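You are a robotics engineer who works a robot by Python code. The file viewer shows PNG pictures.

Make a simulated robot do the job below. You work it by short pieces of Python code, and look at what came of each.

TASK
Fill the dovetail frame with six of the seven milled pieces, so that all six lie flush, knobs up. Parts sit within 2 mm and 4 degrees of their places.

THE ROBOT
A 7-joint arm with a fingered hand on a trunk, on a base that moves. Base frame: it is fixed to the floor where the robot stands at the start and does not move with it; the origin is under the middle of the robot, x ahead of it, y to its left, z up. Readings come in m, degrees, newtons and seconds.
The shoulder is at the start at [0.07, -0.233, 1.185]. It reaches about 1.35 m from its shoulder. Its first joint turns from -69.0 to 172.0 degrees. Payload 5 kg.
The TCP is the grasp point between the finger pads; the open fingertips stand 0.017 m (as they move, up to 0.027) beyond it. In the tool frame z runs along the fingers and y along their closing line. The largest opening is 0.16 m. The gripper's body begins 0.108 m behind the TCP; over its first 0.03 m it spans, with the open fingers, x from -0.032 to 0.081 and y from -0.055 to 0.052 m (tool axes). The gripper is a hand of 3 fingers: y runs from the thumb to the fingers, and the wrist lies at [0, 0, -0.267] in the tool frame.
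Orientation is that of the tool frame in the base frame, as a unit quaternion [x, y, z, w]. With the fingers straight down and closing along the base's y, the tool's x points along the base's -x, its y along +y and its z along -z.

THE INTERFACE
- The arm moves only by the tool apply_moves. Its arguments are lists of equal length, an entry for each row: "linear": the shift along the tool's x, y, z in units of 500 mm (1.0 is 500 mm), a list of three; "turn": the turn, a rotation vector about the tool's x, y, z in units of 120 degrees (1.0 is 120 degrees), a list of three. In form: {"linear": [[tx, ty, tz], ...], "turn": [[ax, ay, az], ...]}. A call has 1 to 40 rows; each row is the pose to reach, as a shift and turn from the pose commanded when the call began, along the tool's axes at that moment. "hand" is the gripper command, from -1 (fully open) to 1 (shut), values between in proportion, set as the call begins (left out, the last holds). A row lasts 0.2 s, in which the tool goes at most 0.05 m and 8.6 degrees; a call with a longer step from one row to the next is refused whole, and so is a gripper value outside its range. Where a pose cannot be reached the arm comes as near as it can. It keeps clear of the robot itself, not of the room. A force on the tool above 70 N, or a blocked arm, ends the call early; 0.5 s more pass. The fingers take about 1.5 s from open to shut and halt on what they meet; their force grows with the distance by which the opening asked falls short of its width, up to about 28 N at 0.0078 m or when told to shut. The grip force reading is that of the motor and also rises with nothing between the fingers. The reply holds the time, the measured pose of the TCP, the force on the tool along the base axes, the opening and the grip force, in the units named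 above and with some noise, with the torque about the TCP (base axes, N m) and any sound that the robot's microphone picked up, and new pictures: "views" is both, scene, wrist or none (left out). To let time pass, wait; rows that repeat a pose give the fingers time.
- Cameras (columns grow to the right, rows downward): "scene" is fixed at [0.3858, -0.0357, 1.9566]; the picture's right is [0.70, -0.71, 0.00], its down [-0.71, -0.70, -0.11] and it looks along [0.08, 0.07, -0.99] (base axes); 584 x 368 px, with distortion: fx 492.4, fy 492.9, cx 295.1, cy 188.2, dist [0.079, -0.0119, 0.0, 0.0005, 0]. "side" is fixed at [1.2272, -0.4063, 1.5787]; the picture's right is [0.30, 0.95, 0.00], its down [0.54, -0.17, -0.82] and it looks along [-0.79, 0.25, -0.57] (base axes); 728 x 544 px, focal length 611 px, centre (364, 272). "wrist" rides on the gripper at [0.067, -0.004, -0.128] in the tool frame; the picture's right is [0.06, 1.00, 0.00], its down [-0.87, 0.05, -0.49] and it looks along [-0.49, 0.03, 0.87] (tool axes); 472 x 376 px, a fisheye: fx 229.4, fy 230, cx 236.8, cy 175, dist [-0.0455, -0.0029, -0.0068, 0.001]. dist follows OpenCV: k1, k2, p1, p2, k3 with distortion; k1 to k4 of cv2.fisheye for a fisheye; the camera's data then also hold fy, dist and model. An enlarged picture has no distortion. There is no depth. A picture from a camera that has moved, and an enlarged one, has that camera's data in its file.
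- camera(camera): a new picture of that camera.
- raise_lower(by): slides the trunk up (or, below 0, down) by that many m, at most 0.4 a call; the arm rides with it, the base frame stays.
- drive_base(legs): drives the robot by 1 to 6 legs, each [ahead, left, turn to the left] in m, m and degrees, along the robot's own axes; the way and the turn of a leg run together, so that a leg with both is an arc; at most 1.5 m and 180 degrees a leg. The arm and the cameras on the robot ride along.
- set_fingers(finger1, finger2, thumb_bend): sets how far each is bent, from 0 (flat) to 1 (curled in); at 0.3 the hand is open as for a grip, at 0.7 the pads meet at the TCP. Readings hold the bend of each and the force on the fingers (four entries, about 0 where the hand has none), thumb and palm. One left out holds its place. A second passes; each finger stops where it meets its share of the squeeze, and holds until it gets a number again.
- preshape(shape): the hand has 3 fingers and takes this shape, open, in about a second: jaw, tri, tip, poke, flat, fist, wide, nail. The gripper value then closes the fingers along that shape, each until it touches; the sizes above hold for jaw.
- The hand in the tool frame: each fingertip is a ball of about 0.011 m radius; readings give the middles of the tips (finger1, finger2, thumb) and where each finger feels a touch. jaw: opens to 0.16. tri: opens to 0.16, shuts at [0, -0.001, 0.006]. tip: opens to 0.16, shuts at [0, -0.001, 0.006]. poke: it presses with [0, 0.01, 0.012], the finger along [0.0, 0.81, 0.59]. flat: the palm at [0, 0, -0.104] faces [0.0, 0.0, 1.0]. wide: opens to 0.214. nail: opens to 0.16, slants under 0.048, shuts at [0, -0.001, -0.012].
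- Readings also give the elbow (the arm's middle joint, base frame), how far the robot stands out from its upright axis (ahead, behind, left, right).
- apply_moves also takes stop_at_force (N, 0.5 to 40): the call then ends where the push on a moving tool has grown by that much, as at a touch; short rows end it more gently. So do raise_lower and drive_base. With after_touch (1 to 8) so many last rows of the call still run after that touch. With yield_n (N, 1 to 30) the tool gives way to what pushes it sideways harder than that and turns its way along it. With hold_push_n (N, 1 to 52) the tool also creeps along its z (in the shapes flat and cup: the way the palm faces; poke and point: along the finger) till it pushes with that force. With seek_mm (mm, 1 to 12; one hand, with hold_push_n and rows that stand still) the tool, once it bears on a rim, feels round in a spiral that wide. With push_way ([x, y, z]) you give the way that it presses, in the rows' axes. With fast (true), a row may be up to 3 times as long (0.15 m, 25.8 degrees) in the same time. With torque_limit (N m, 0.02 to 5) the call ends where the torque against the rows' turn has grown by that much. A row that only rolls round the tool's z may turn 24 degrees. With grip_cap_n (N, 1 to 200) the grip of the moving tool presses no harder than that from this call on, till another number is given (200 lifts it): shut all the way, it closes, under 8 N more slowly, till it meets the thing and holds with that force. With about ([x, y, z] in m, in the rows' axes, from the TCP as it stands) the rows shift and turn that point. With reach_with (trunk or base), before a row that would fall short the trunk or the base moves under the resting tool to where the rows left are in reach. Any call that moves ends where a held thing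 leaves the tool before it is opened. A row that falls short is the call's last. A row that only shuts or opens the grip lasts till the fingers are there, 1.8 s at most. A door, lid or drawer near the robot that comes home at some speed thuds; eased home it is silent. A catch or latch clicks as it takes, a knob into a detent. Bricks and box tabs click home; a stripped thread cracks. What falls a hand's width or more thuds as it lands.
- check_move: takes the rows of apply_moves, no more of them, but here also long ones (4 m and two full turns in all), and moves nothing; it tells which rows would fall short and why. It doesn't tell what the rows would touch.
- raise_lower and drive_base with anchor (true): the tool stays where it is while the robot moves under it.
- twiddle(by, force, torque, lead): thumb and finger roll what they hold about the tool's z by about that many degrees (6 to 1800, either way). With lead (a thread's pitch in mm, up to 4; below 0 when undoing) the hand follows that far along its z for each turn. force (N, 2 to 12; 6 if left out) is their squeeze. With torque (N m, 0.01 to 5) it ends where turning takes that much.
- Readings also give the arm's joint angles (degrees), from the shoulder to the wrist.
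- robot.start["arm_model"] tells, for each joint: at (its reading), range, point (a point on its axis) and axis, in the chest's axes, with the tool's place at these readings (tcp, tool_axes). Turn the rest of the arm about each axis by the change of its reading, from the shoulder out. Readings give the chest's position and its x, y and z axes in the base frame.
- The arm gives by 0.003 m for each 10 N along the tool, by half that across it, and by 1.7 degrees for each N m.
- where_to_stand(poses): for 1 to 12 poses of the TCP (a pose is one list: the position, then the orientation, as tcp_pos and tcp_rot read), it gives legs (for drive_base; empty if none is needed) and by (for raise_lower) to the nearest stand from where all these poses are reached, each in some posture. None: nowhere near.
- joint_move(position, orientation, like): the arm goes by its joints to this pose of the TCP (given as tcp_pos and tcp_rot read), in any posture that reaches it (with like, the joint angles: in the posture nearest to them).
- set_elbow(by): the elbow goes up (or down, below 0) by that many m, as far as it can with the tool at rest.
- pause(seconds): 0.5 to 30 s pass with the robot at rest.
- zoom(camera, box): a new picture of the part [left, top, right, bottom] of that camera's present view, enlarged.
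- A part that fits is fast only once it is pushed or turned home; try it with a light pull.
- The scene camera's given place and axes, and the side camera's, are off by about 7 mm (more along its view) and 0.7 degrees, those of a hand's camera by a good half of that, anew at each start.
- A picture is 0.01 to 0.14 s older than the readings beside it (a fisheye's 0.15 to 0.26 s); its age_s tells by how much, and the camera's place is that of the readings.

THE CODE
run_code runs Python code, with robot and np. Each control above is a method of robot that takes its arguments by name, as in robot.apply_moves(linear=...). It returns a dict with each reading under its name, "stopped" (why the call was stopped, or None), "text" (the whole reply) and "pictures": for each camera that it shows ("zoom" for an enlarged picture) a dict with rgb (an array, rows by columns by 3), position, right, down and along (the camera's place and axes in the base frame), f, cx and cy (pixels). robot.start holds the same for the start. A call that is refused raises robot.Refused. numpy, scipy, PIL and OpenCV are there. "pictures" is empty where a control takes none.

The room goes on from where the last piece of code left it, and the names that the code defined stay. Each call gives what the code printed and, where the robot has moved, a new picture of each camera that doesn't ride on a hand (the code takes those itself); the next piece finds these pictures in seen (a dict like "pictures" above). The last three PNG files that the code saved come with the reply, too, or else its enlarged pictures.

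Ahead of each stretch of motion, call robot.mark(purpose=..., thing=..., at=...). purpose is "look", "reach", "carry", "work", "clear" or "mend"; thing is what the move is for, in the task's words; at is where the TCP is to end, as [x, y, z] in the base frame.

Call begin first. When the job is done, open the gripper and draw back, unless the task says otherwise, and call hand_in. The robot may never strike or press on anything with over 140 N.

Request:
begin()

```text
The code runs in /workdir/runs/start0.
clock: 0.0
tcp_pos: [0.5765, -0.5578, 1.1606]
tcp_rot: [0.001, 1.0, 0.002, -0.001]
wrist_force: [-0.4, 0.2, 0.5]
ft_torque: [-0.01, -0.03, 0.0]
gripper_width: 0.1599
gripper_force: 0.1
shape: jaw
bend: [0.3, 0.3, 0.3]
finger forces: [0.0, 0.0, 0.1, 0.0, 0.1, 0.0]
fingertips: [[0.0147, 0.0904, 0.0073], [-0.0161, 0.0903, 0.0075], [-0.0003, -0.0918, 0.0047]]
joint angles: [-4.9, 133.8, 9.6, 111.7, -73.0, 40.6, 33.9]
elbow: [0.1404, -0.6332, 1.5737]
trunk travel left (down, up): [-0.575, 0.365]
robot x, y, heading: [-0.0008, 0.0009, -0.4]
stands out: [0.637, 0.28, 0.28, 0.742]
chest position: [0.0025, -0.0055, 1.1848]
chest axes: [[1.0, 0.0, -0.0025], [0.0, 1.0, 0.0052], [0.0025, -0.0052, 1.0]]
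at 0 s; pictures: scene, side
```

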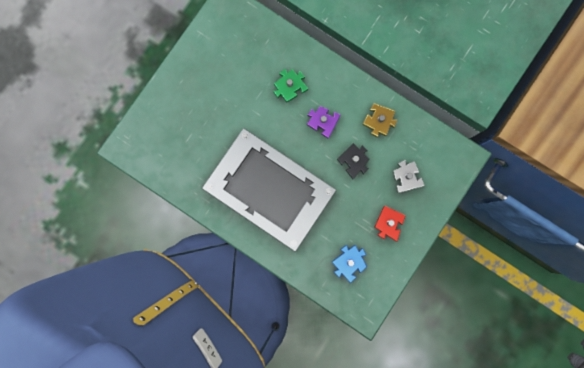

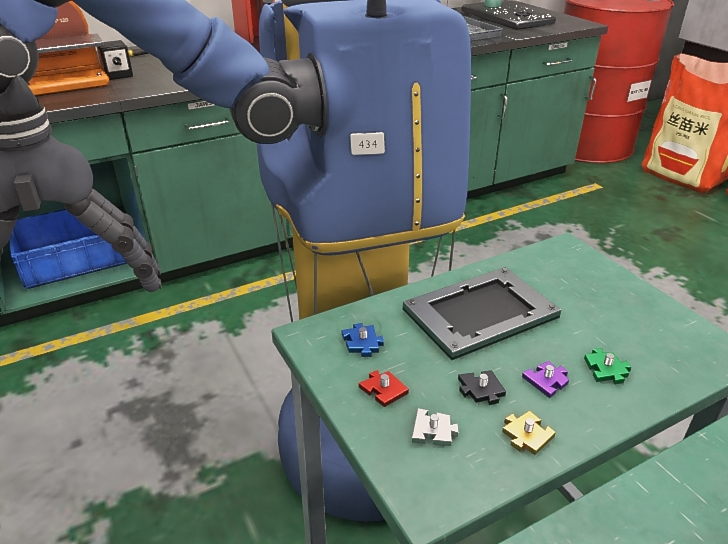

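```python
import numpy as np, cv2, json
from PIL import Image
print(robot.start.keys())
for k,v in robot.start['pictures'].items():
    print(k,{a:(b if a!='rgb' else b.shape) for a,b in v.items()})
print(robot.start['arm_model'])
z=robot.zoom(camera='scene',box=[190,115,350,260])
print({a:(b if a!='rgb' else b.shape) for a,b in z['pictures']['zoom'].items()})
print(z['text'])
z2=robot.zoom(camera='scene',box=[260,55,440,205])
z3=robot.zoom(camera='scene',box=[310,150,450,295])
```

```text
dict_keys(['stopped', 'text', 'clock', 'tcp_pos', 'tcp_rot', 'wrist_force', 'ft_torque', 'gripper_width', 'gripper_force', 'shape', 'bend', 'finger forces', 'fingertips', 'joint angles', 'elbow', 'trunk travel left (down, up)', 'robot x, y, heading', 'stands out', 'chest position', 'chest axes', 'pictures', 'arm_model'])
scene {'position': array([ 0.3858, -0.0357,  1.9566]), 'right': array([ 0.7023, -0.7119,  0.    ]), 'down': array([-0.7078, -0.6983, -0.1065]), 'along': array([ 0.0758,  0.0748, -0.9943]), 'f': 492.4, 'cx': 295.1, 'cy': 188.2, 'fy': 492.9, 'dist': array([ 0.079 , -0.0119,  0.    ,  0.0005,  0.    ]), 'model': 'radial', 'age_s': 0.04, 'rgb': (368, 584, 3)}
wrist {'position': array([ 0.5099, -0.5626,  1.2885]), 'right': array([-6.200e-02,  9.981e-01,  7.000e-04]), 'down': array([0.8689, 0.0537, 0.492 ]), 'along': array([ 0.4911,  0.0312, -0.8705]), 'f': 229.4, 'cx': 236.8, 'cy': 175.0, 'fy': 230.0, 'dist': array([-0.0455, -0.0029, -0.0068,  0.001 ]), 'model': 'fisheye', 'age_s': 0.181, 'rgb': (376, 472, 3)}
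side {'position': array([ 1.2272, -0.4063,  1.5787]), 'right': array([0.2986, 0.9544, 0.    ]), 'down': array([ 0.5395, -0.1688, -0.8249]), 'along': array([-0.7872,  0.2463, -0.5653]), 'f': 611.0, 'cx': 364.0, 'cy': 272.0, 'age_s': 0.077, 'rgb': (544, 728, 3)}
{'at': [-4.88, 133.78, 9.59, 111.75, -73.03, 40.58, 33.89], 'range': [[-66.0, 170.0], [-23.0, 147.0], [-147.0, 147.0], [2.0, 144.0], [-84.0, 84.0], [-115.0, 115.0], [-172.0, 172.0]], 'point': [[0.0671, -0.1391, 0.0014], [0.0671, -0.227, 0.0019], [0.0767, -0.348, 0.1187], [0.1366, -0.6261, 0.3927], [0.5345, -0.4912, 0.3234], [0.569, -0.5428, 0.2525], [0.5692, -0.5433, 0.1975]], 'axis': [[0.0, -1.0, 0.0052], [-0.9966, 0.0004, 0.0826], [0.0571, -0.7184, 0.6933], [-0.1072, 0.686, 0.7196], [0.4208, -0.6244, 0.658], [0.8302, 0.5574, -0.002], [0.0039, -0.0094, -0.9999]], 'slides': [False, False, False, False, False, False, False], 'tcp': [0.57, -0.5453, -0.0142], 'tool_axes': [[-1.0, 0.0001, -0.0039], [0.0002, 1.0, -0.0094], [0.0039, -0.0094, -0.9999]]}
{'position': array([ 0.3858, -0.0357,  1.9566]), 'right': array([ 0.7023, -0.7119,  0.    ]), 'down': array([-0.7078, -0.6983, -0.1065]), 'along': array([ 0.0758,  0.0748, -0.9943]), 'f': 1267.4, 'cx': 356.1, 'cy': 187.9, 'age_s': 0.04, 'rgb': (372, 584, 3)}
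2.57 times; it has an f, cx and cy of its own
at 0 s; pictures: 002_zoom.png, 003_zoom.png, 004_zoom.png
```

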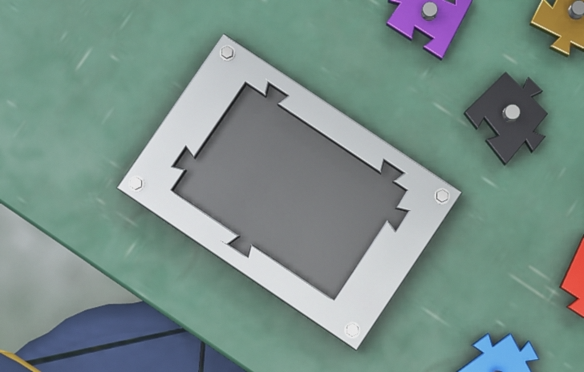

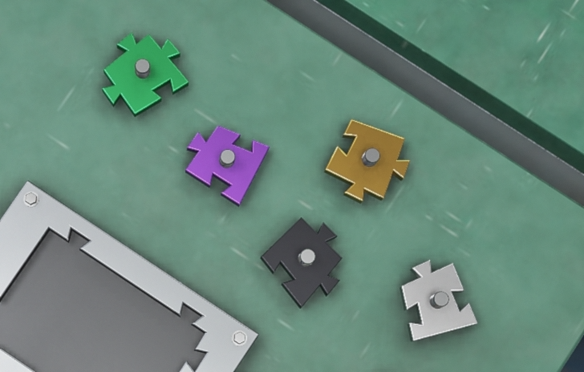

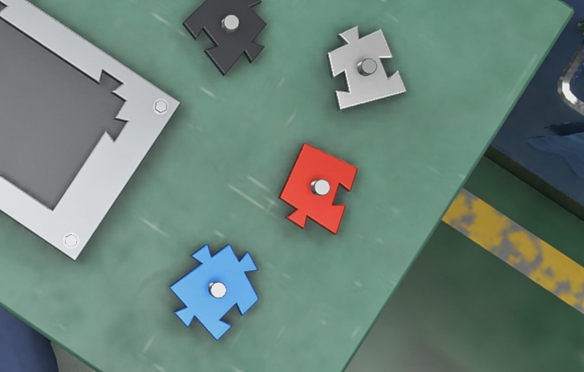

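```python
import pickle
pc={'green':(290,84),'purple':(323,121),'gold':(380,119),'black':(354,160),'white':(408,177),'red':(390,223),'blue':(350,263)}
Z={}
def zm(cam,cx,cy,w,h):
    return robot.zoom(camera=cam,box=[cx-w/2,cy-h/2,cx+w/2,cy+h/2])['pictures']['zoom']
for k,(u,v) in pc.items():
    Z['scene',k]=zm('scene',u,v,96,60)
ps={'green':(608,364),'purple':(546,377),'gold':(529,431),'black':(482,386),'white':(434,427),'red':(384,386),'blue':(363,338)}
for k,(u,v) in ps.items():
    Z['side',k]=zm('side',u,v,120,90)
print({k:(v['f'],v['cx'],v['cy'],v['rgb'].shape) for k,v in Z.items()})
def mont(ims,n):
    h=max(i.shape[0] for i in ims);w=max(i.shape[1] for i in ims)
    r=(len(ims)+n-1)//n
    M=np.zeros((r*h,n*w,3),np.uint8)
    for i,im in enumerate(ims):
        M[(i//n)*h:(i//n)*h+im.shape[0],(i%n)*w:(i%n)*w+im.shape[1]]=im
    return M
Image.fromarray(mont([Z['scene',k]['rgb'][:,110:470] for k in pc],4)).save('a.png')
Image.fromarray(mont([Z['side',k]['rgb'][80:470,130:600] for k in pc],4)).save('b.png')
Z['side','frame']=zm('side',482,312,180,135)
Image.fromarray(Z['side','frame']['rgb']).save('c.png')
```

```text
{('scene', 'green'): (3002.8, 322.8, 817.7, (372, 584, 3)), ('scene', 'purple'): (3002.8, 122.4, 594.1, (372, 584, 3)), ('scene', 'gold'): (3015.5, -225.0, 607.4, (372, 584, 3)), ('scene', 'black'): (3007.8, -66.4, 358.0, (372, 584, 3)), ('scene', 'white'): (3033.4, -399.0, 254.8, (372, 584, 3)), ('scene', 'red'): (3023.1, -287.2, -26.8, (372, 584, 3)), ('scene', 'blue'): (3007.8, -41.8, -268.9, (372, 584, 3)), ('side', 'green'): (3693.0, -1110.8, -284.1, (544, 728, 3)), ('side', 'purple'): (3693.0, -736.1, -362.7, (544, 728, 3)), ('side', 'gold'): (3693.0, -633.3, -689.1, (544, 728, 3)), ('side', 'black'): (3693.0, -349.2, -417.1, (544, 728, 3)),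 ('side', 'white'): (3693.0, -59.1, -664.9, (544, 728, 3)), ('side', 'red'): (3693.0, 243.1, -417.1, (544, 728, 3)), ('side', 'blue'): (3693.0, 370.0, -126.9, (544, 728, 3))}
at 0 s; pictures: a.png, b.png, c.png
```

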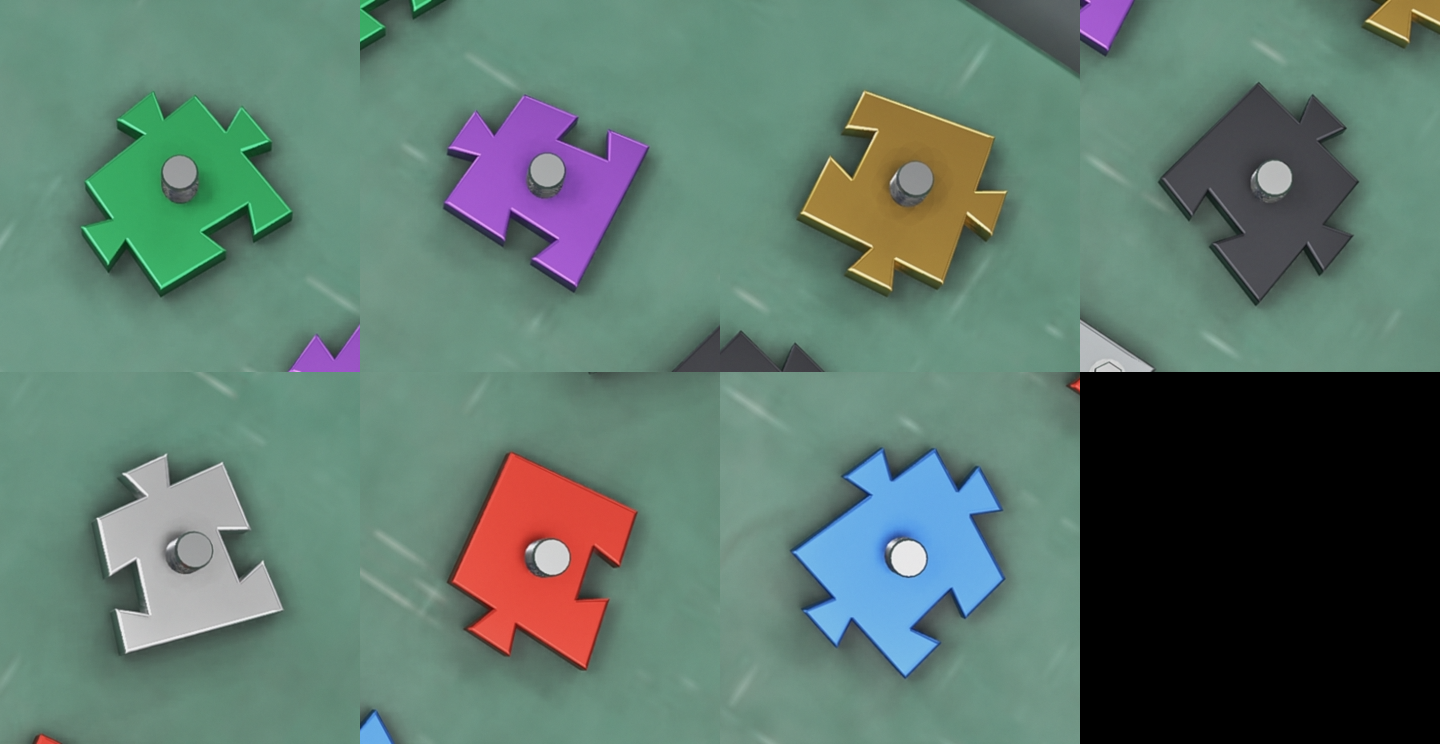

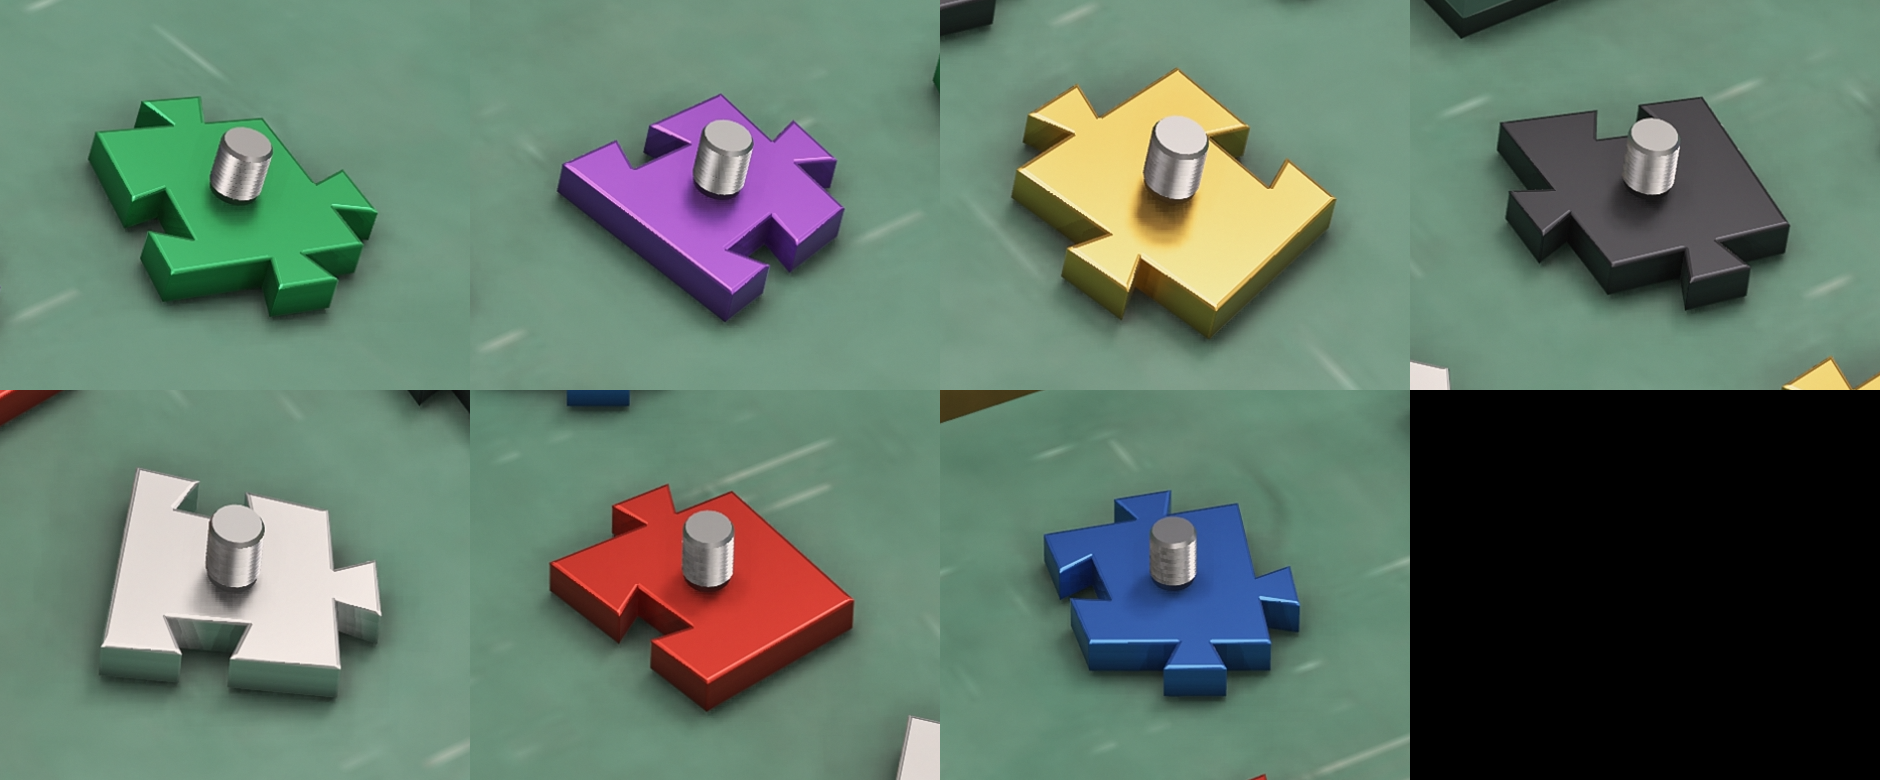

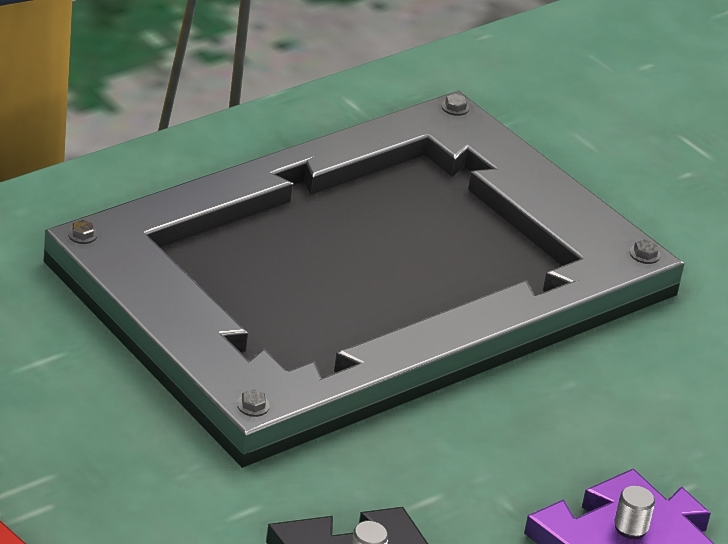

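```python
def ray(p,u,v):
    d=p['along']+p['right']*(u-p['cx'])/p['f']+p['down']*(v-p['cy'])/p.get('fy',p['f'])
    return d/np.linalg.norm(d)
def tri(obs):
    A=np.zeros((3,3));b=np.zeros(3)
    for p,u,v in obs:
        d=ray(p,u,v);M=np.eye(3)-np.outer(d,d);A+=M;b+=M@p['position']
    X=np.linalg.solve(A,b)
    return X,[np.linalg.norm(np.cross(X-p['position'],ray(p,u,v))) for p,u,v in obs]
ka={'green':(180,172),'purple':(547,169),'gold':(915,178),'black':(1274,178),'white':(194,550),'red':(551,557),'blue':(908,557)}
kb={'green':(248,146),'purple':(728,137),'gold':(1181,136),'black':(1654,136),'white':(237,524),'red':(709,528),'blue':(1173,532)}
for i,k in enumerate(pc):
    ua,va=ka[k][0]-360*(i%4)+110,ka[k][1]-372*(i//4)
    ub,vb=kb[k][0]-470*(i%4)+130,kb[k][1]-390*(i//4)+80
    X,e=tri([(Z['scene',k],ua,va),(Z['side',k],ub,vb)])
    print(k,X.round(4),np.round(e,4))
for i,(u,v) in enumerate([(240,155),(300,155),(240,190),(300,190),(240,225),(300,225)]):
    Z['scene','f%d'%i]=zm('scene',u,v,96,60)
for i,(u,v) in enumerate([(450,295),(515,295),(450,330),(515,330)]):
    Z['side','f%d'%i]=zm('side',u,v,120,90)
Image.fromarray(mont([Z['scene','f%d'%i]['rgb'] for i in range(6)],2)).save('a.png')
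Image.fromarray(mont([Z['side','f%d'%i]['rgb'] for i in range(4)],2)).save('b.png')
Image.fromarray(robot.start['pictures']['wrist']['rgb']).save('c.png')
```

```text
green [0.6258 0.2165 0.8879] [0.0043 0.0043]
purple [0.6203 0.1051 0.8881] [0.004 0.004]
gold [0.7117 0.0151 0.8877] [0.0032 0.0032]
black [ 0.6058 -0.0074  0.8872] [0.0034 0.0034]
white [ 0.6613 -0.1165  0.887 ] [0.0028 0.0028]
red [ 0.5586 -0.1589  0.8864] [0.0031 0.0031]
blue [ 0.4357 -0.1568  0.8862] [0.0038 0.0038]
at 0 s; pictures: a.png, b.png, c.png
```

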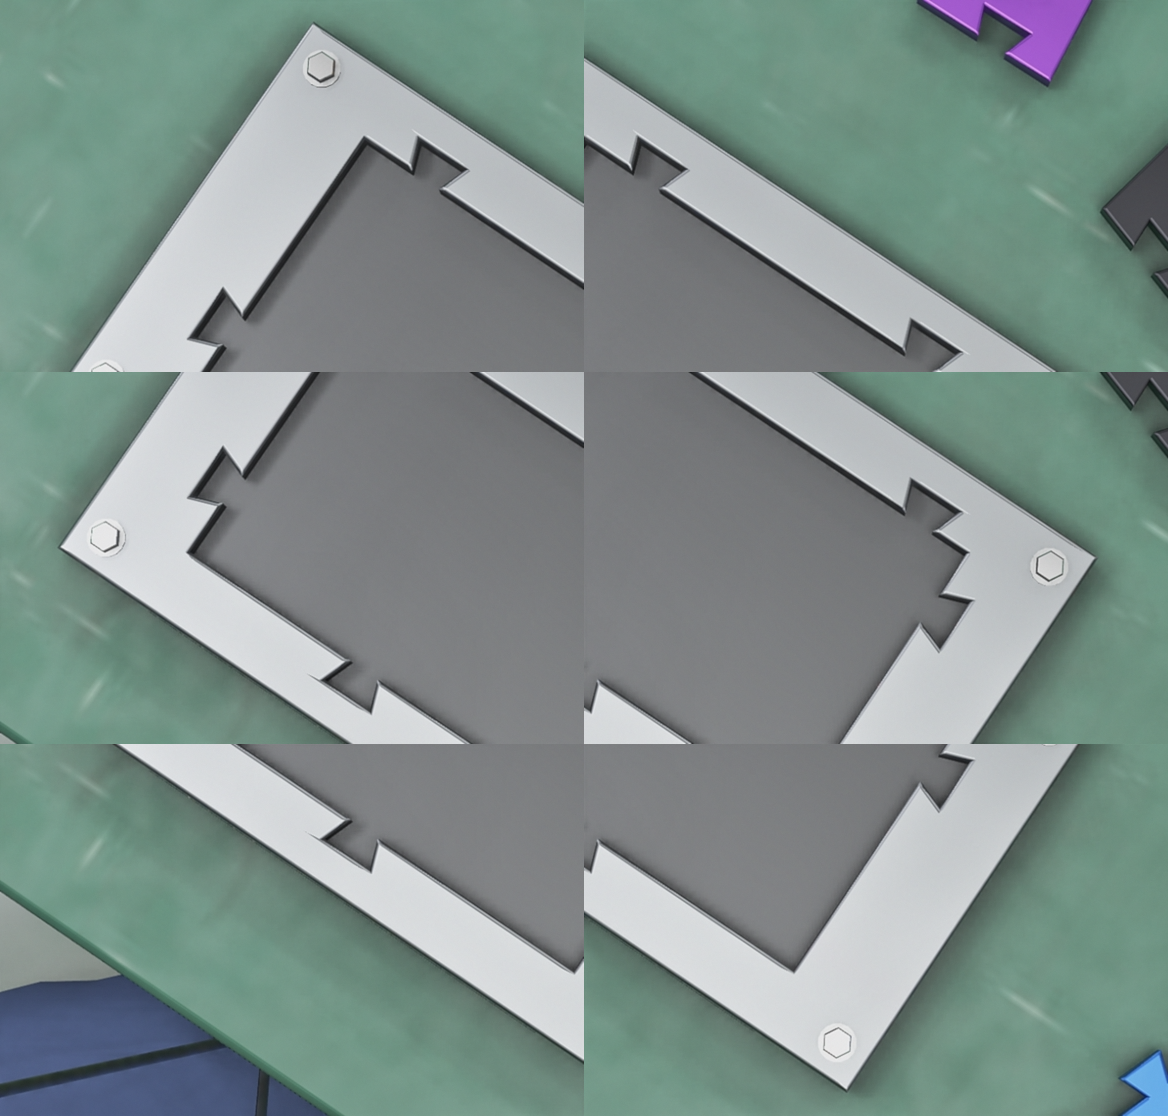

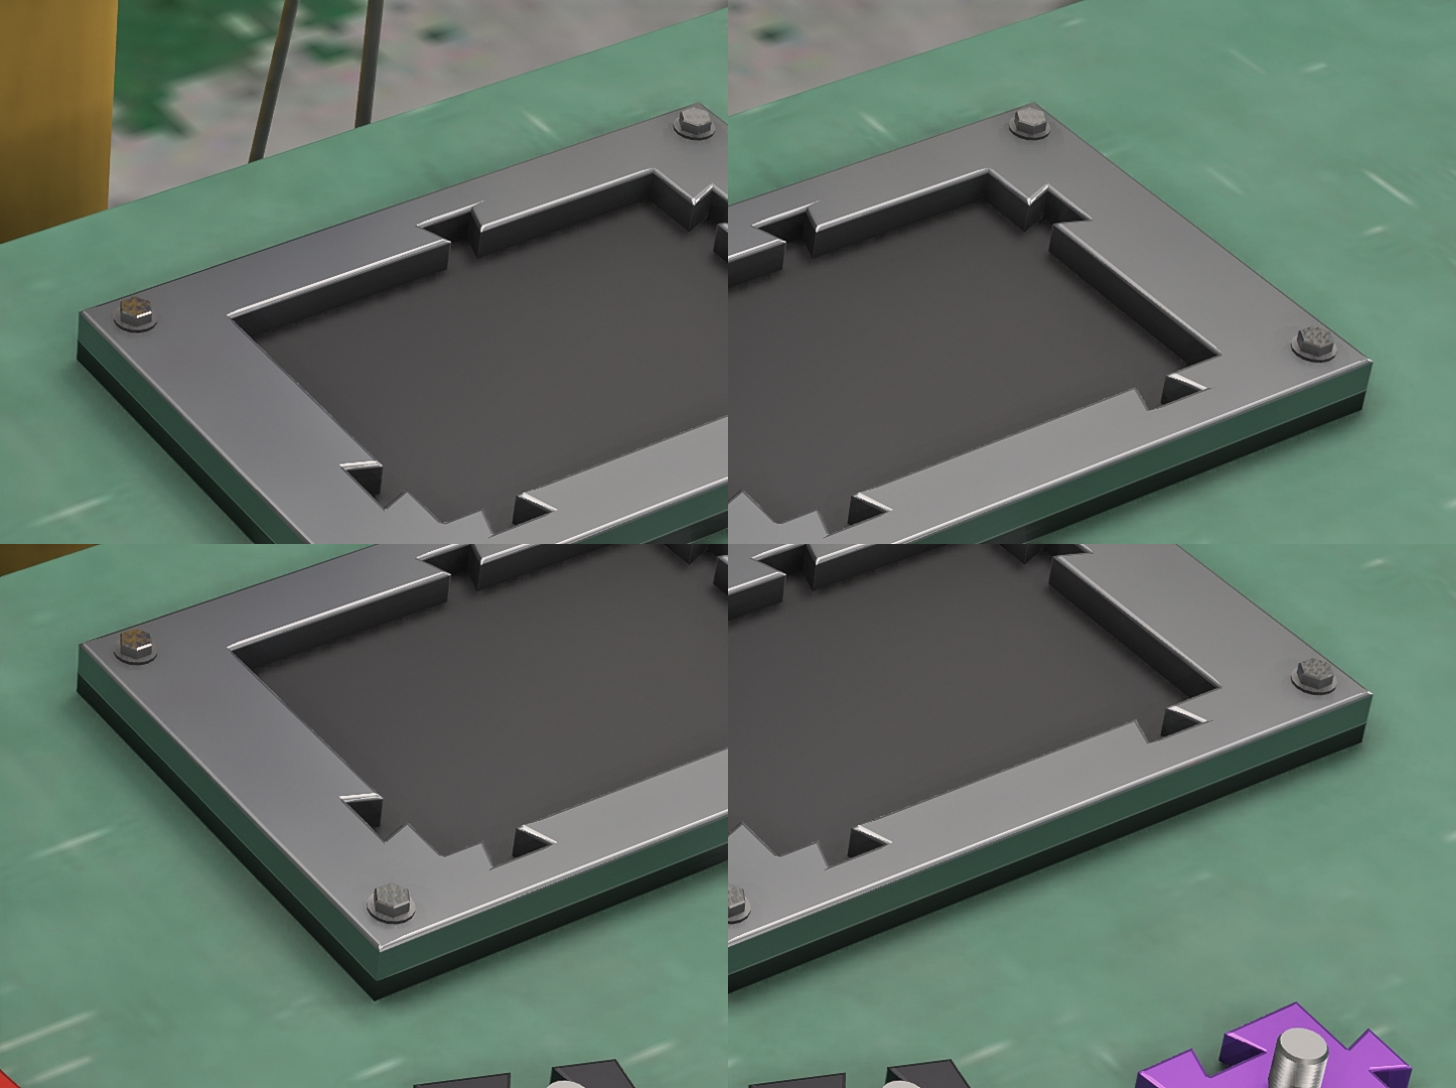

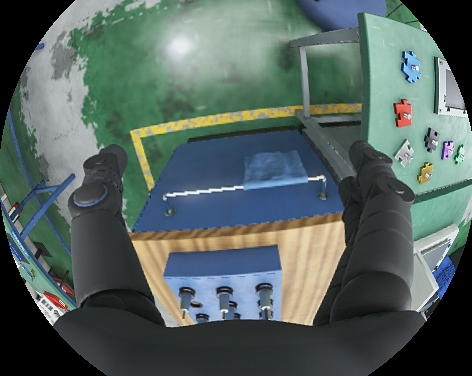

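```python
V={'green':[(195,96),(226,132),(242,107),(271,143),(240,153),(292,211),(254,236),(248,202),(202,231),(225,252),(161,290),(126,238),(108,264),(82,228),(110,219),(85,180),(144,135),(117,120),(153,92),(163,120)],
'purple':[(525,95),(578,117),(557,139),(608,161),(610,130),(648,146),(575,287),(532,258),(557,240),(511,209),(503,239),(444,204),(473,157),(448,149),(476,111),(494,136)],
'gold':[(865,91),(993,136),(975,192),(1006,192),(989,236),(967,213),(942,284),(893,258),(890,290),(845,269),(870,247),(799,213),(830,157),(853,180),(878,130),(846,128)],
'black':[(1259,82),(1299,122),(1313,94),(1346,128),(1316,141),(1358,182),(1322,224),(1353,235),(1321,271),(1306,242),(1257,301),(1212,243),(1243,233),(1210,187),(1192,215),(1160,180)],
'white':[(97,519),(149,496),(124,474),(166,454),(169,486),(222,462),(249,528),(218,529),(239,582),(263,561),(283,609),(126,653),(117,609),(148,614),(135,558),(109,575)],
'red':[(511,452),(637,512),(619,566),(594,545),(577,601),(608,599),(586,668),(515,623),(509,654),(468,628),(496,610),(452,581)],
'blue':[(934,449),(958,491),(978,466),(1002,510),(970,514),(1004,578),(965,616),(952,587),(910,629),(940,641),(905,677),(851,617),(836,645),(803,610),(835,599),(793,551),(872,495),(844,476),(882,448),(891,481)]}
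def onz(p,u,v,z):
    d=ray(p,u,v);return p['position']+d*(z-p['position'][2])/d[2]
P0={}
for i,k in enumerate(pc):
    P0[k]=np.array([onz(Z['scene',k],u-360*(i%4)+110,v-372*(i//4),0.867)[:2] for u,v in V[k]])
FV=[(0,365,137),(0,411,166),(0,416,132),(0,468,170),(0,441,190),(3,905,510),(3,911,479),(3,964,513),(3,934,532),(3,969,554),(3,941,595),(3,974,600),(3,939,652),(3,920,624),(5,794,972),(2,379,682),(2,372,713),(2,318,679),(2,346,660),(2,187,552),(2,219,506),(2,187,498),(2,223,447),(2,244,474)]
FO=[(0,314,23),(3,1096,558),(5,847,1089),(2,59,547)]
def ff(L,z): return np.array([onz(Z['scene','f%d'%i],u-584*(i%2),v-372*(i//2),z)[:2] for i,u,v in L])
P0['frame']=ff(FV,0.873);P0['outer']=ff(FO,0.873)
np.set_printoptions(suppress=True,linewidth=160,precision=4)
print(P0['outer'],np.linalg.norm(P0['outer']-np.roll(P0['outer'],1,0),axis=1))
CI={'green':[0,5,10,15],'purple':[0,5,6,11],'gold':[0,1,6,11],'black':[0,5,10,15],'white':[0,5,10,11],'red':[0,1,6,11],'blue':[0,5,10,15],'frame':[0,9,14,19]}
for k,ci in CI.items():
    P=P0[k];print(k)
    for j in range(4):
        a,b=ci[j],ci[(j+1)%4]
        A,B=P[a],P[b];L=np.linalg.norm(B-A);t=(B-A)/L;n=np.array([-t[1],t[0]])
        mid=[P[m] for m in range(a+1,b if b>a else len(P))]
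        print('  side',j,'len %.1f dir %.1f'%(L*1e3,np.degrees(np.arctan2(t[1],t[0]))),[(round(float((m-A)@t*1e3),1),round(float((m-A)@n*1e3),1)) for m in mid])
im=np.full((1100,1300,3),255,np.uint8)
def px(P): return np.stack([(0.3-P[:,1])*2400,(0.78-P[:,0])*2400],1)
for k,P in P0.items():
    q=px(P);cv2.polylines(im,[np.round(q).astype(np.int32)],True,(0,0,0),1,cv2.LINE_AA)
    cv2.putText(im,k,tuple(int(x) for x in q.mean(0)-[25,0]),0,0.5,(255,0,0))
    for j,c in enumerate(CI.get(k,[])): cv2.putText(im,str(j),tuple(int(x) for x in q[c]),0,0.5,(0,0,255))
Image.fromarray(im).save('a.png')
```

```text
[[ 0.4837  0.2225]
 [ 0.5294 -0.0216]
 [ 0.3705 -0.0512]
 [ 0.3238  0.1926]] [0.1626 0.2483 0.1616 0.2482]
green
  side 0 len 57.2 dir -96.1 [(18.1, 0.2), (14.4, 10.9), (32.0, 10.5), (27.7, -0.9)]
  side 1 len 57.4 dir 166.4 [(17.1, 0.7), (12.1, -11.6), (32.6, -11.1), (29.5, 0.2)]
  side 2 len 50.8 dir 78.7 [(23.8, -0.3), (19.3, 10.8), (36.1, 11.2), (33.2, 0.6)]
  side 3 len 52.3 dir -7.1 [(28.0, -0.0), (23.6, 10.8), (40.9, 11.0), (37.1, 0.1)]
purple
  side 0 len 49.5 dir -68.4 [(21.3, -0.0), (17.4, -10.8), (38.0, -11.1), (34.2, 0.1)]
  side 1 len 59.8 dir -162.7 []
  side 2 len 57.5 dir 101.7 [(19.2, -0.6), (15.1, -11.3), (35.7, -11.9), (32.0, -0.8)]
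  side 3 len 51.2 dir 8.4 [(20.7, 1.8), (17.7, 11.0), (35.5, 11.1), (31.8, 0.2)]
gold
  side 0 len 50.0 dir -65.3 []
  side 1 len 59.1 dir -155.1 [(22.3, 0.5), (18.4, 11.2), (36.2, 10.6), (30.8, 0.2)]
  side 2 len 58.6 dir 107.6 [(20.3, -0.6), (16.0, 10.7), (34.2, 11.2), (29.7, -0.4)]
  side 3 len 52.5 dir 16.0 [(24.1, -0.2), (20.5, -11.7), (41.7, -11.1), (36.7, -0.3)]
black
  side 0 len 51.7 dir -91.5 [(20.8, 0.1), (17.0, 11.2), (34.4, 11.0), (30.2, -0.4)]
  side 1 len 57.8 dir -175.9 [(20.6, -0.1), (16.3, 11.1), (34.2, 10.7), (29.5, -0.3)]
  side 2 len 56.8 dir 82.7 [(26.8, -0.4), (22.7, -11.7), (43.5, -12.8), (39.4, -1.1)]
  side 3 len 51.8 dir -0.6 []
white
  side 0 len 50.4 dir -20.9 [(20.8, -0.2), (16.1, 10.8), (33.2, 11.1), (29.0, 0.1)]
  side 1 len 57.6 dir -114.4 [(25.9, -0.1), (22.2, -10.8), (42.8, -11.1), (38.8, -0.0)]
  side 2 len 59.3 dir 150.2 []
  side 3 len 49.7 dir 55.5 [(16.2, -0.2), (12.3, -10.8), (33.2, -10.5), (28.9, 0.0)]
red
  side 0 len 49.9 dir -71.1 []
  side 1 len 59.2 dir -154.7 [(20.6, -0.1), (16.4, -10.9), (37.5, -10.5), (33.2, -0.2)]
  side 2 len 56.8 dir 101.4 [(29.8, 0.3), (25.7, 10.9), (43.0, 11.1), (38.0, 0.1)]
  side 3 len 51.5 dir 19.2 []
blue
  side 0 len 52.0 dir -107.3 [(17.2, 0.4), (12.8, 11.0), (30.6, 11.1), (26.4, 0.2)]
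  side 1 len 50.1 dir 178.9 [(19.5, -0.2), (15.6, -10.7), (36.9, -10.7), (32.2, -0.2)]
  side 2 len 59.6 dir 86.3 [(28.5, 0.2), (24.7, 10.8), (41.7, 11.3), (37.0, 0.2)]
  side 3 len 62.7 dir -9.9 [(34.8, -0.3), (30.6, 11.0), (47.6, 11.1), (43.3, -0.3)]
frame
  side 0 len 169.6 dir -79.4 [(20.0, 0.5), (14.4, 12.0), (38.1, 11.0), (34.1, -0.6), (141.3, 0.4), (136.8, 11.0), (159.8, 11.5), (154.6, -0.4)]
  side 1 len 113.1 dir -169.5 [(18.1, -0.1), (12.9, 10.9), (35.7, 10.9), (31.2, -0.5)]
  side 2 len 169.5 dir 100.8 [(85.1, 0.2), (80.8, 10.9), (104.0, 11.6), (99.4, 0.3)]
  side 3 len 113.7 dir 10.5 [(20.3, -0.0), (16.2, 11.3), (38.8, 11.2), (35.0, -0.8)]
at 0 s; pictures: a.png
```

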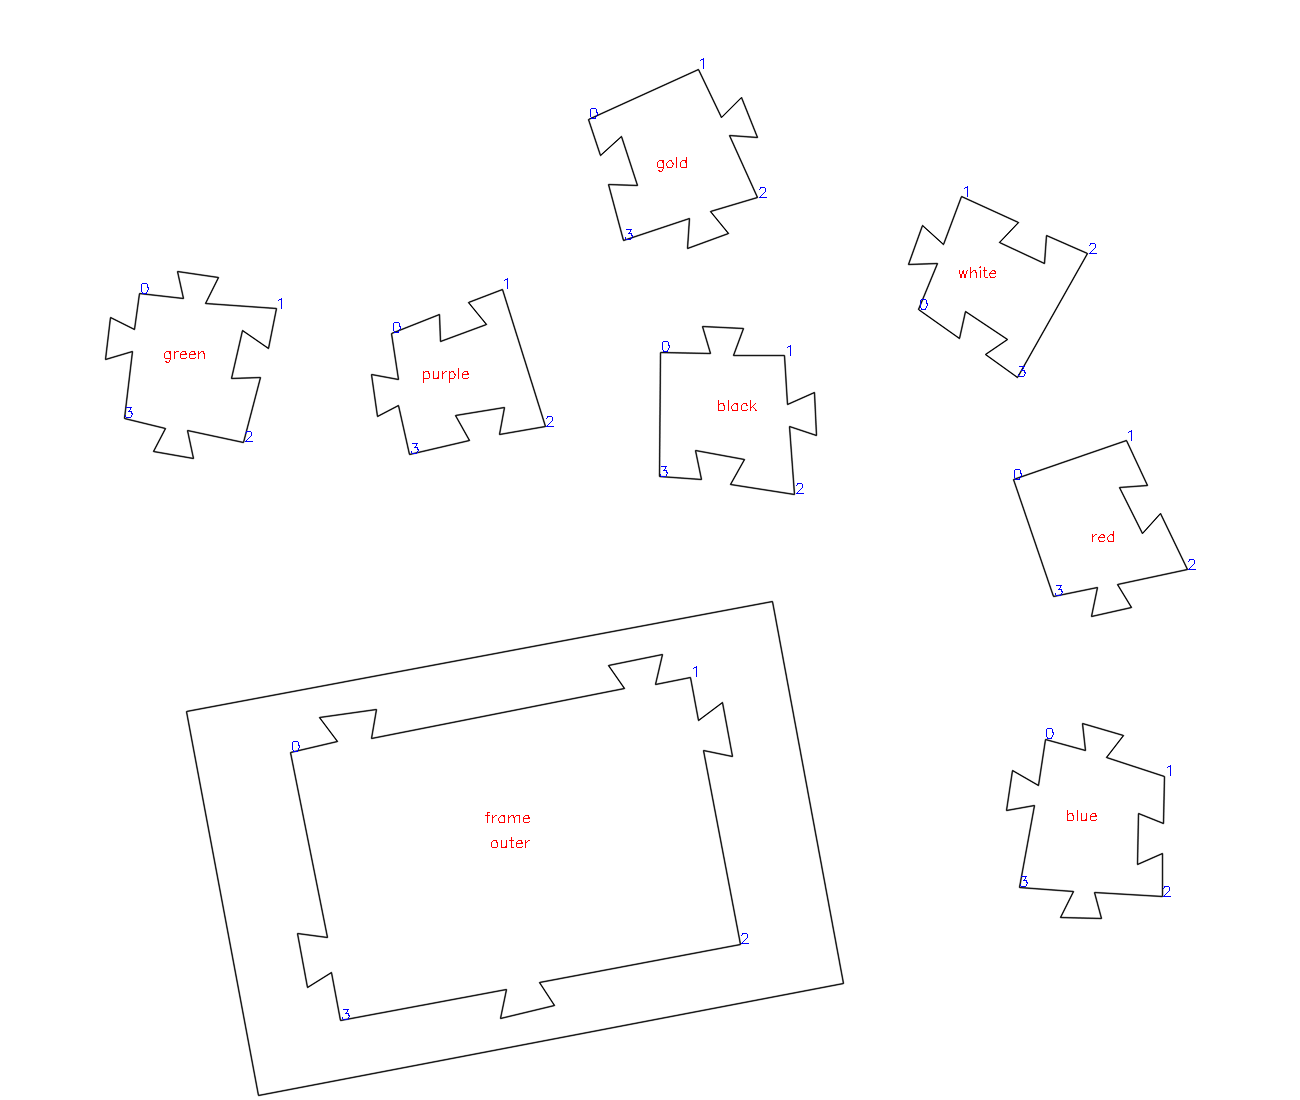

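```python
def up(im,s): return cv2.resize(im,None,fx=s,fy=s,interpolation=cv2.INTER_CUBIC)
Image.fromarray(mont([up(Z['scene','red']['rgb'][70:310,160:420],3),up(Z['scene','white']['rgb'][70:310,160:420],3)],2)).save('a.png')
Image.fromarray(mont([up(Z['side','red']['rgb'][160:420,190:530],2.5),up(Z['side','white']['rgb'][140:400,200:540],2.5)],2)).save('b.png')
w=robot.zoom(camera='wrist',box=[385,40,472,200])
wz=w['pictures']['zoom'];print({a:(b if a!='rgb' else b.shape) for a,b in wz.items()})
Image.fromarray(up(wz['rgb'],2)).save('c.png')
for i in range(4):
    c=robot.camera(camera='wrist');print(c['pictures']['wrist']['position'],c['pictures']['wrist']['along'],c.get('tcp_pos'))
print(c['text'])
```

```text
{'position': array([ 0.5099, -0.5626,  1.2885]), 'right': array([-0.062 ,  0.9981,  0.0007]), 'down': array([0.8689, 0.0537, 0.492 ]), 'along': array([ 0.4911,  0.0312, -0.8705]), 'f': 200.3, 'cx': 42.3, 'cy': 429.4, 'age_s': 0.181, 'rgb': (472, 472, 3)}
[ 0.5099 -0.5626  1.2885] [ 0.4911  0.0312 -0.8705] None
[ 0.5099 -0.5626  1.2885] [ 0.4911  0.0312 -0.8705] None
[ 0.5099 -0.5626  1.2885] [ 0.4911  0.0312 -0.8705] None
[ 0.5099 -0.5626  1.2885] [ 0.4911  0.0312 -0.8705] None
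taken
at 0 s; pictures: a.png, b.png, c.png
```

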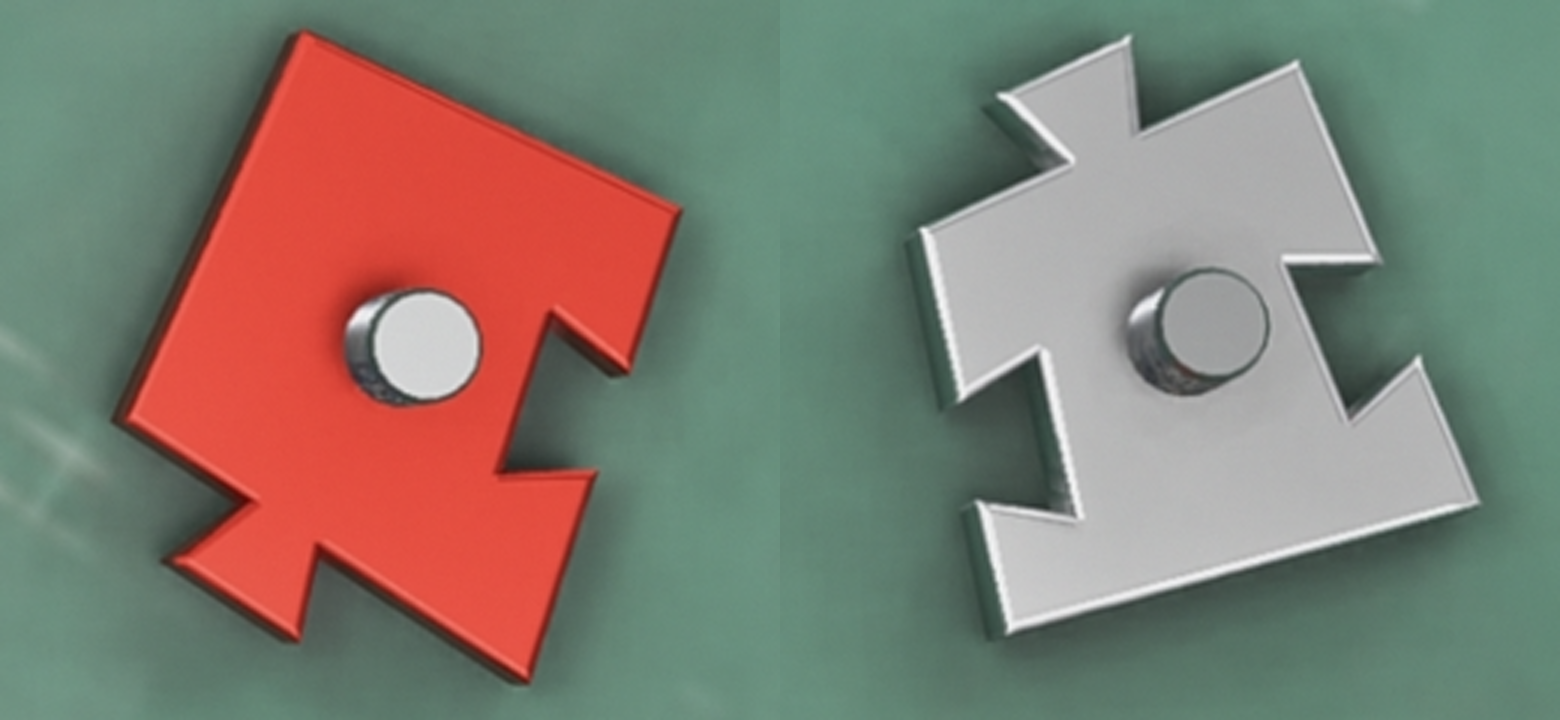

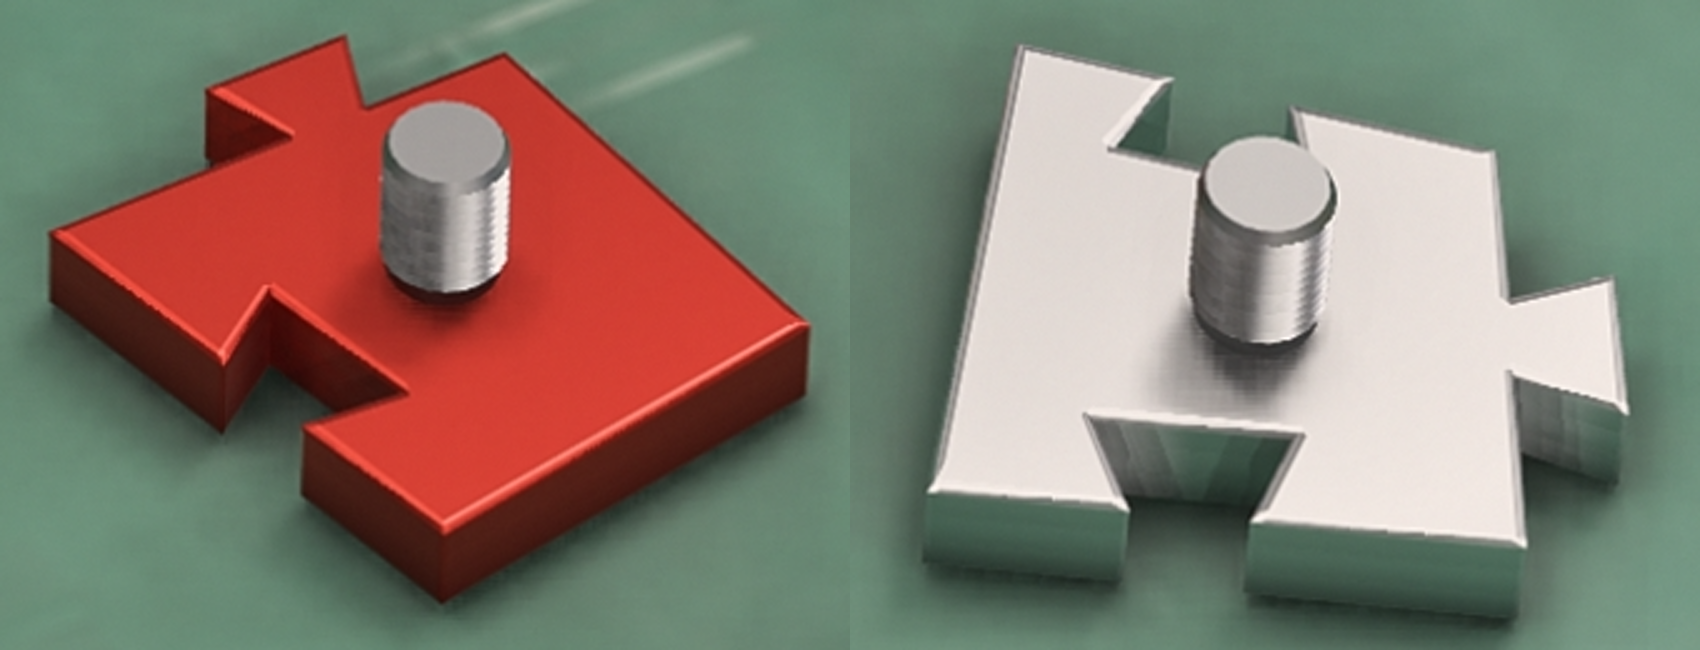

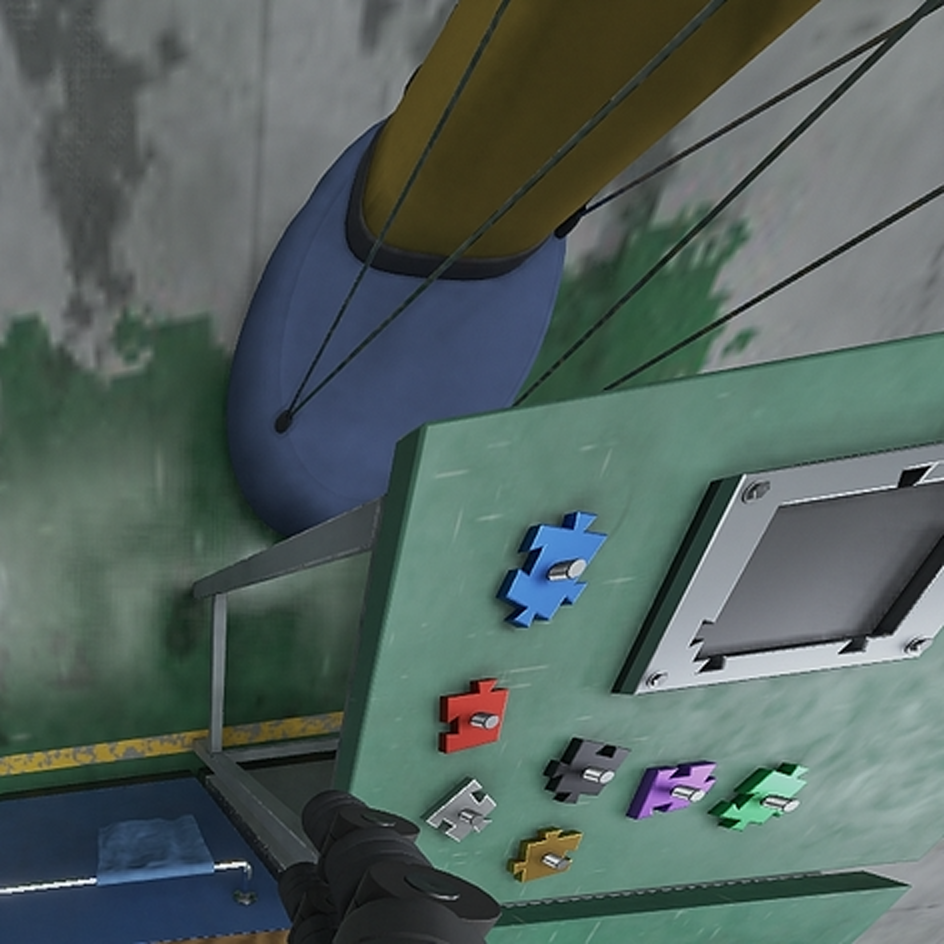

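```python
src=r'''
import numpy as np, cv2
from scipy.spatial.transform import Rotation as Ro
from scipy.optimize import least_squares
from scipy.ndimage import map_coordinates, gaussian_filter
CELL={'black':(0,0),'white':(0,1),'green':(0,2),'gold':(1,0),'blue':(1,1),'red':(1,2)}
HS={(0,0):1,(0,2):1,(1,0):1,(1,1):-1,(1,2):1,(2,1):-1}
VS={(0,1):1,(0,2):-1,(0,3):1,(1,0):-1,(1,1):-1,(1,2):1}
def R2(a):
    c,s=np.cos(a),np.sin(a);return np.array([[c,-s],[s,c]])
def offs(P,d):
    # P clockwise; d>0 grows
    t=np.roll(P,-1,0)-P;t/=np.linalg.norm(t,axis=1)[:,None]
    n=np.stack([-t[:,1],t[:,0]],1);m=np.roll(n,1,0)
    return P+d*(n+m)/(1+(n*m).sum(1))[:,None]
def geom(G):
    A,B=G['AB'];n=G['nodes']
    N=np.array([[[A,B],[A,n[0]],[A,n[1]],[A,-B]],[[n[2],B],[n[3],n[4]],[n[5],n[6]],[n[7],-B]],[[-A,B],[-A,n[8]],[-A,n[9]],[-A,-B]]])
    w1,w2,h=G['tab']
    def edge(a,b,s,pos):
        if s is None: return [a,b]
        t=(b-a)/np.linalg.norm(b-a);nn=np.array([-t[1],t[0]])*s;c=a+t*pos
        return [a,c-t*w1/2,c-t*w2/2+nn*h,c+t*w2/2+nn*h,c+t*w1/2,b]
    hp=dict(zip(HS,G['hp']));vp=dict(zip(VS,G['vp']))
    H=lambda r,c:edge(N[r,c],N[r,c+1],HS.get((r,c)),hp.get((r,c)))
    V=lambda r,c:edge(N[r,c],N[r+1,c],VS.get((r,c)),vp.get((r,c)))
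    out={}
    for k,(r,c) in CELL.items():
        P=np.array(H(r,c)[:-1]+V(r,c+1)[:-1]+H(r+1,c)[::-1][:-1]+V(r,c)[::-1][:-1])
        out[k]=offs(P,-G['d'][0])
    L=[N[0,0]]
    for c in range(3): L+=H(0,c)[1:-1]
    L+=[N[0,3]]+V(0,3)[1:-1]+V(1,3)[1:-1]+[N[2,3]]
    for c in (2,1,0): L+=H(2,c)[::-1][1:-1]
    L+=[N[2,0]]+V(1,0)[::-1][1:-1]+V(0,0)[::-1][1:-1]
    out['frame']=offs(np.array(L),G['d'][1])[::-1]   # anticlockwise: material on the right as for the pieces
    a,b=G['out']
    out['outer']=np.array([[a,b],[a,-b],[-a,-b],[-a,b]])
    return out
def campose(p,corr):
    R=np.stack([p['right'],p['down'],p['along']],1)
    U,_,Vt=np.linalg.svd(R);R=U@Vt
    return p['position']+R@corr[:3], R@Ro.from_rotvec(corr[3:]).as_matrix()
def proj(p,cam,X):
    Y=(X-cam[0])@cam[1]
    if p.get('model')=='fisheye':
        r=np.hypot(Y[:,0],Y[:,1]);th=np.arctan2(r,Y[:,2]);k=p['dist']
        td=th*(1+k[0]*th**2+k[1]*th**4+k[2]*th**6+k[3]*th**8)
        return np.stack([p['cx']+p['f']*td*Y[:,0]/r,p['cy']+p['fy']*td*Y[:,1]/r],1)
    x=Y[:,0]/Y[:,2];y=Y[:,1]/Y[:,2]
    if p.get('model')=='radial':
        k=p['dist'];r2=x*x+y*y;g=1+k[0]*r2+k[1]*r2**2+k[4]*r2**3
        x,y=x*g+2*k[2]*x*y+k[3]*(r2+2*x*x),y*g+k[2]*(r2+2*y*y)+2*k[3]*x*y
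    return np.stack([p['cx']+p['f']*x,p['cy']+p.get('fy',p['f'])*y],1)
'''
open('lib.py','w').write(src);exec(src)
mm=1e-3
G={'AB':np.array([55.7,83.5])*mm,'nodes':np.array([30.7,-30,2.7,-3.3,25,4.2,-25.5,-2.7,32.3,-32.3])*mm,'tab':np.array([11,19,11])*mm,
'hp':np.array([26,33,25,26,34.5,24.3])*mm,'vp':np.array([25.5,22.8,23.5,33.2,30.7,33.2])*mm,'d':np.array([.6,.6])*mm,'out':np.array([81,124])*mm}
g=geom(G)
def rigid(A,B):
    a,b=A.mean(0),B.mean(0);H=(A-a).T@(B-b);th=np.arctan2(H[0,1]-H[1,0],H[0,0]+H[1,1]);t=b-R2(th)@a
    return np.array([t[0],t[1],th]),np.sqrt((((A@R2(th).T+t)-B)**2).sum(1).mean())
pose0={}
for k in list(CELL)+['frame']:
    Q=P0[k] if k!='frame' else P0[k][::-1]
    best=min((rigid(g[k],np.roll(Q,s,0)) for s in range(len(Q))),key=lambda x:x[1])
    pose0[k]=best[0];print(k,best[0][:2],np.degrees(best[0][2]).round(1),'rms mm',round(best[1]*1e3,2))
Q=P0['purple'];print('purple as white',min(rigid(g['white'],np.roll(Q,s,0))[1] for s in range(16))*1e3,'mirrored',min(rigid(g['white'],np.roll((Q*[1,-1])[::-1],s,0))[1] for s in range(16))*1e3)
im=np.full((700,1000,3),255,np.uint8)
for k,P in g.items():
    q=np.stack([500-P[:,1]*3900,350-P[:,0]*3900],1);cv2.polylines(im,[np.round(q*16).astype(np.int32)],True,(0,0,0),1,cv2.LINE_AA,4)
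    if k in CELL: cv2.putText(im,k,tuple(int(x) for x in q.mean(0)-[25,0]),0,0.5,(255,0,0))
Image.fromarray(im).save('a.png')
```

```text
black [ 0.5762 -0.0565] -1.7 rms mm 0.64
white [ 0.6757 -0.0902] -119.7 rms mm 0.61
green [0.5694 0.1965] 83.6 rms mm 0.59
gold [0.6668 0.0623] -156.6 rms mm 0.77
blue [ 0.4318 -0.1845] -99.9 rms mm 0.43
red [ 0.5544 -0.218 ] -161.6 rms mm 0.45
frame [0.427  0.0854] 10.5 rms mm 1.23
purple as white 2.7183930157713965 mirrored 0.6823907282242221
at 0 s; pictures: a.png
```

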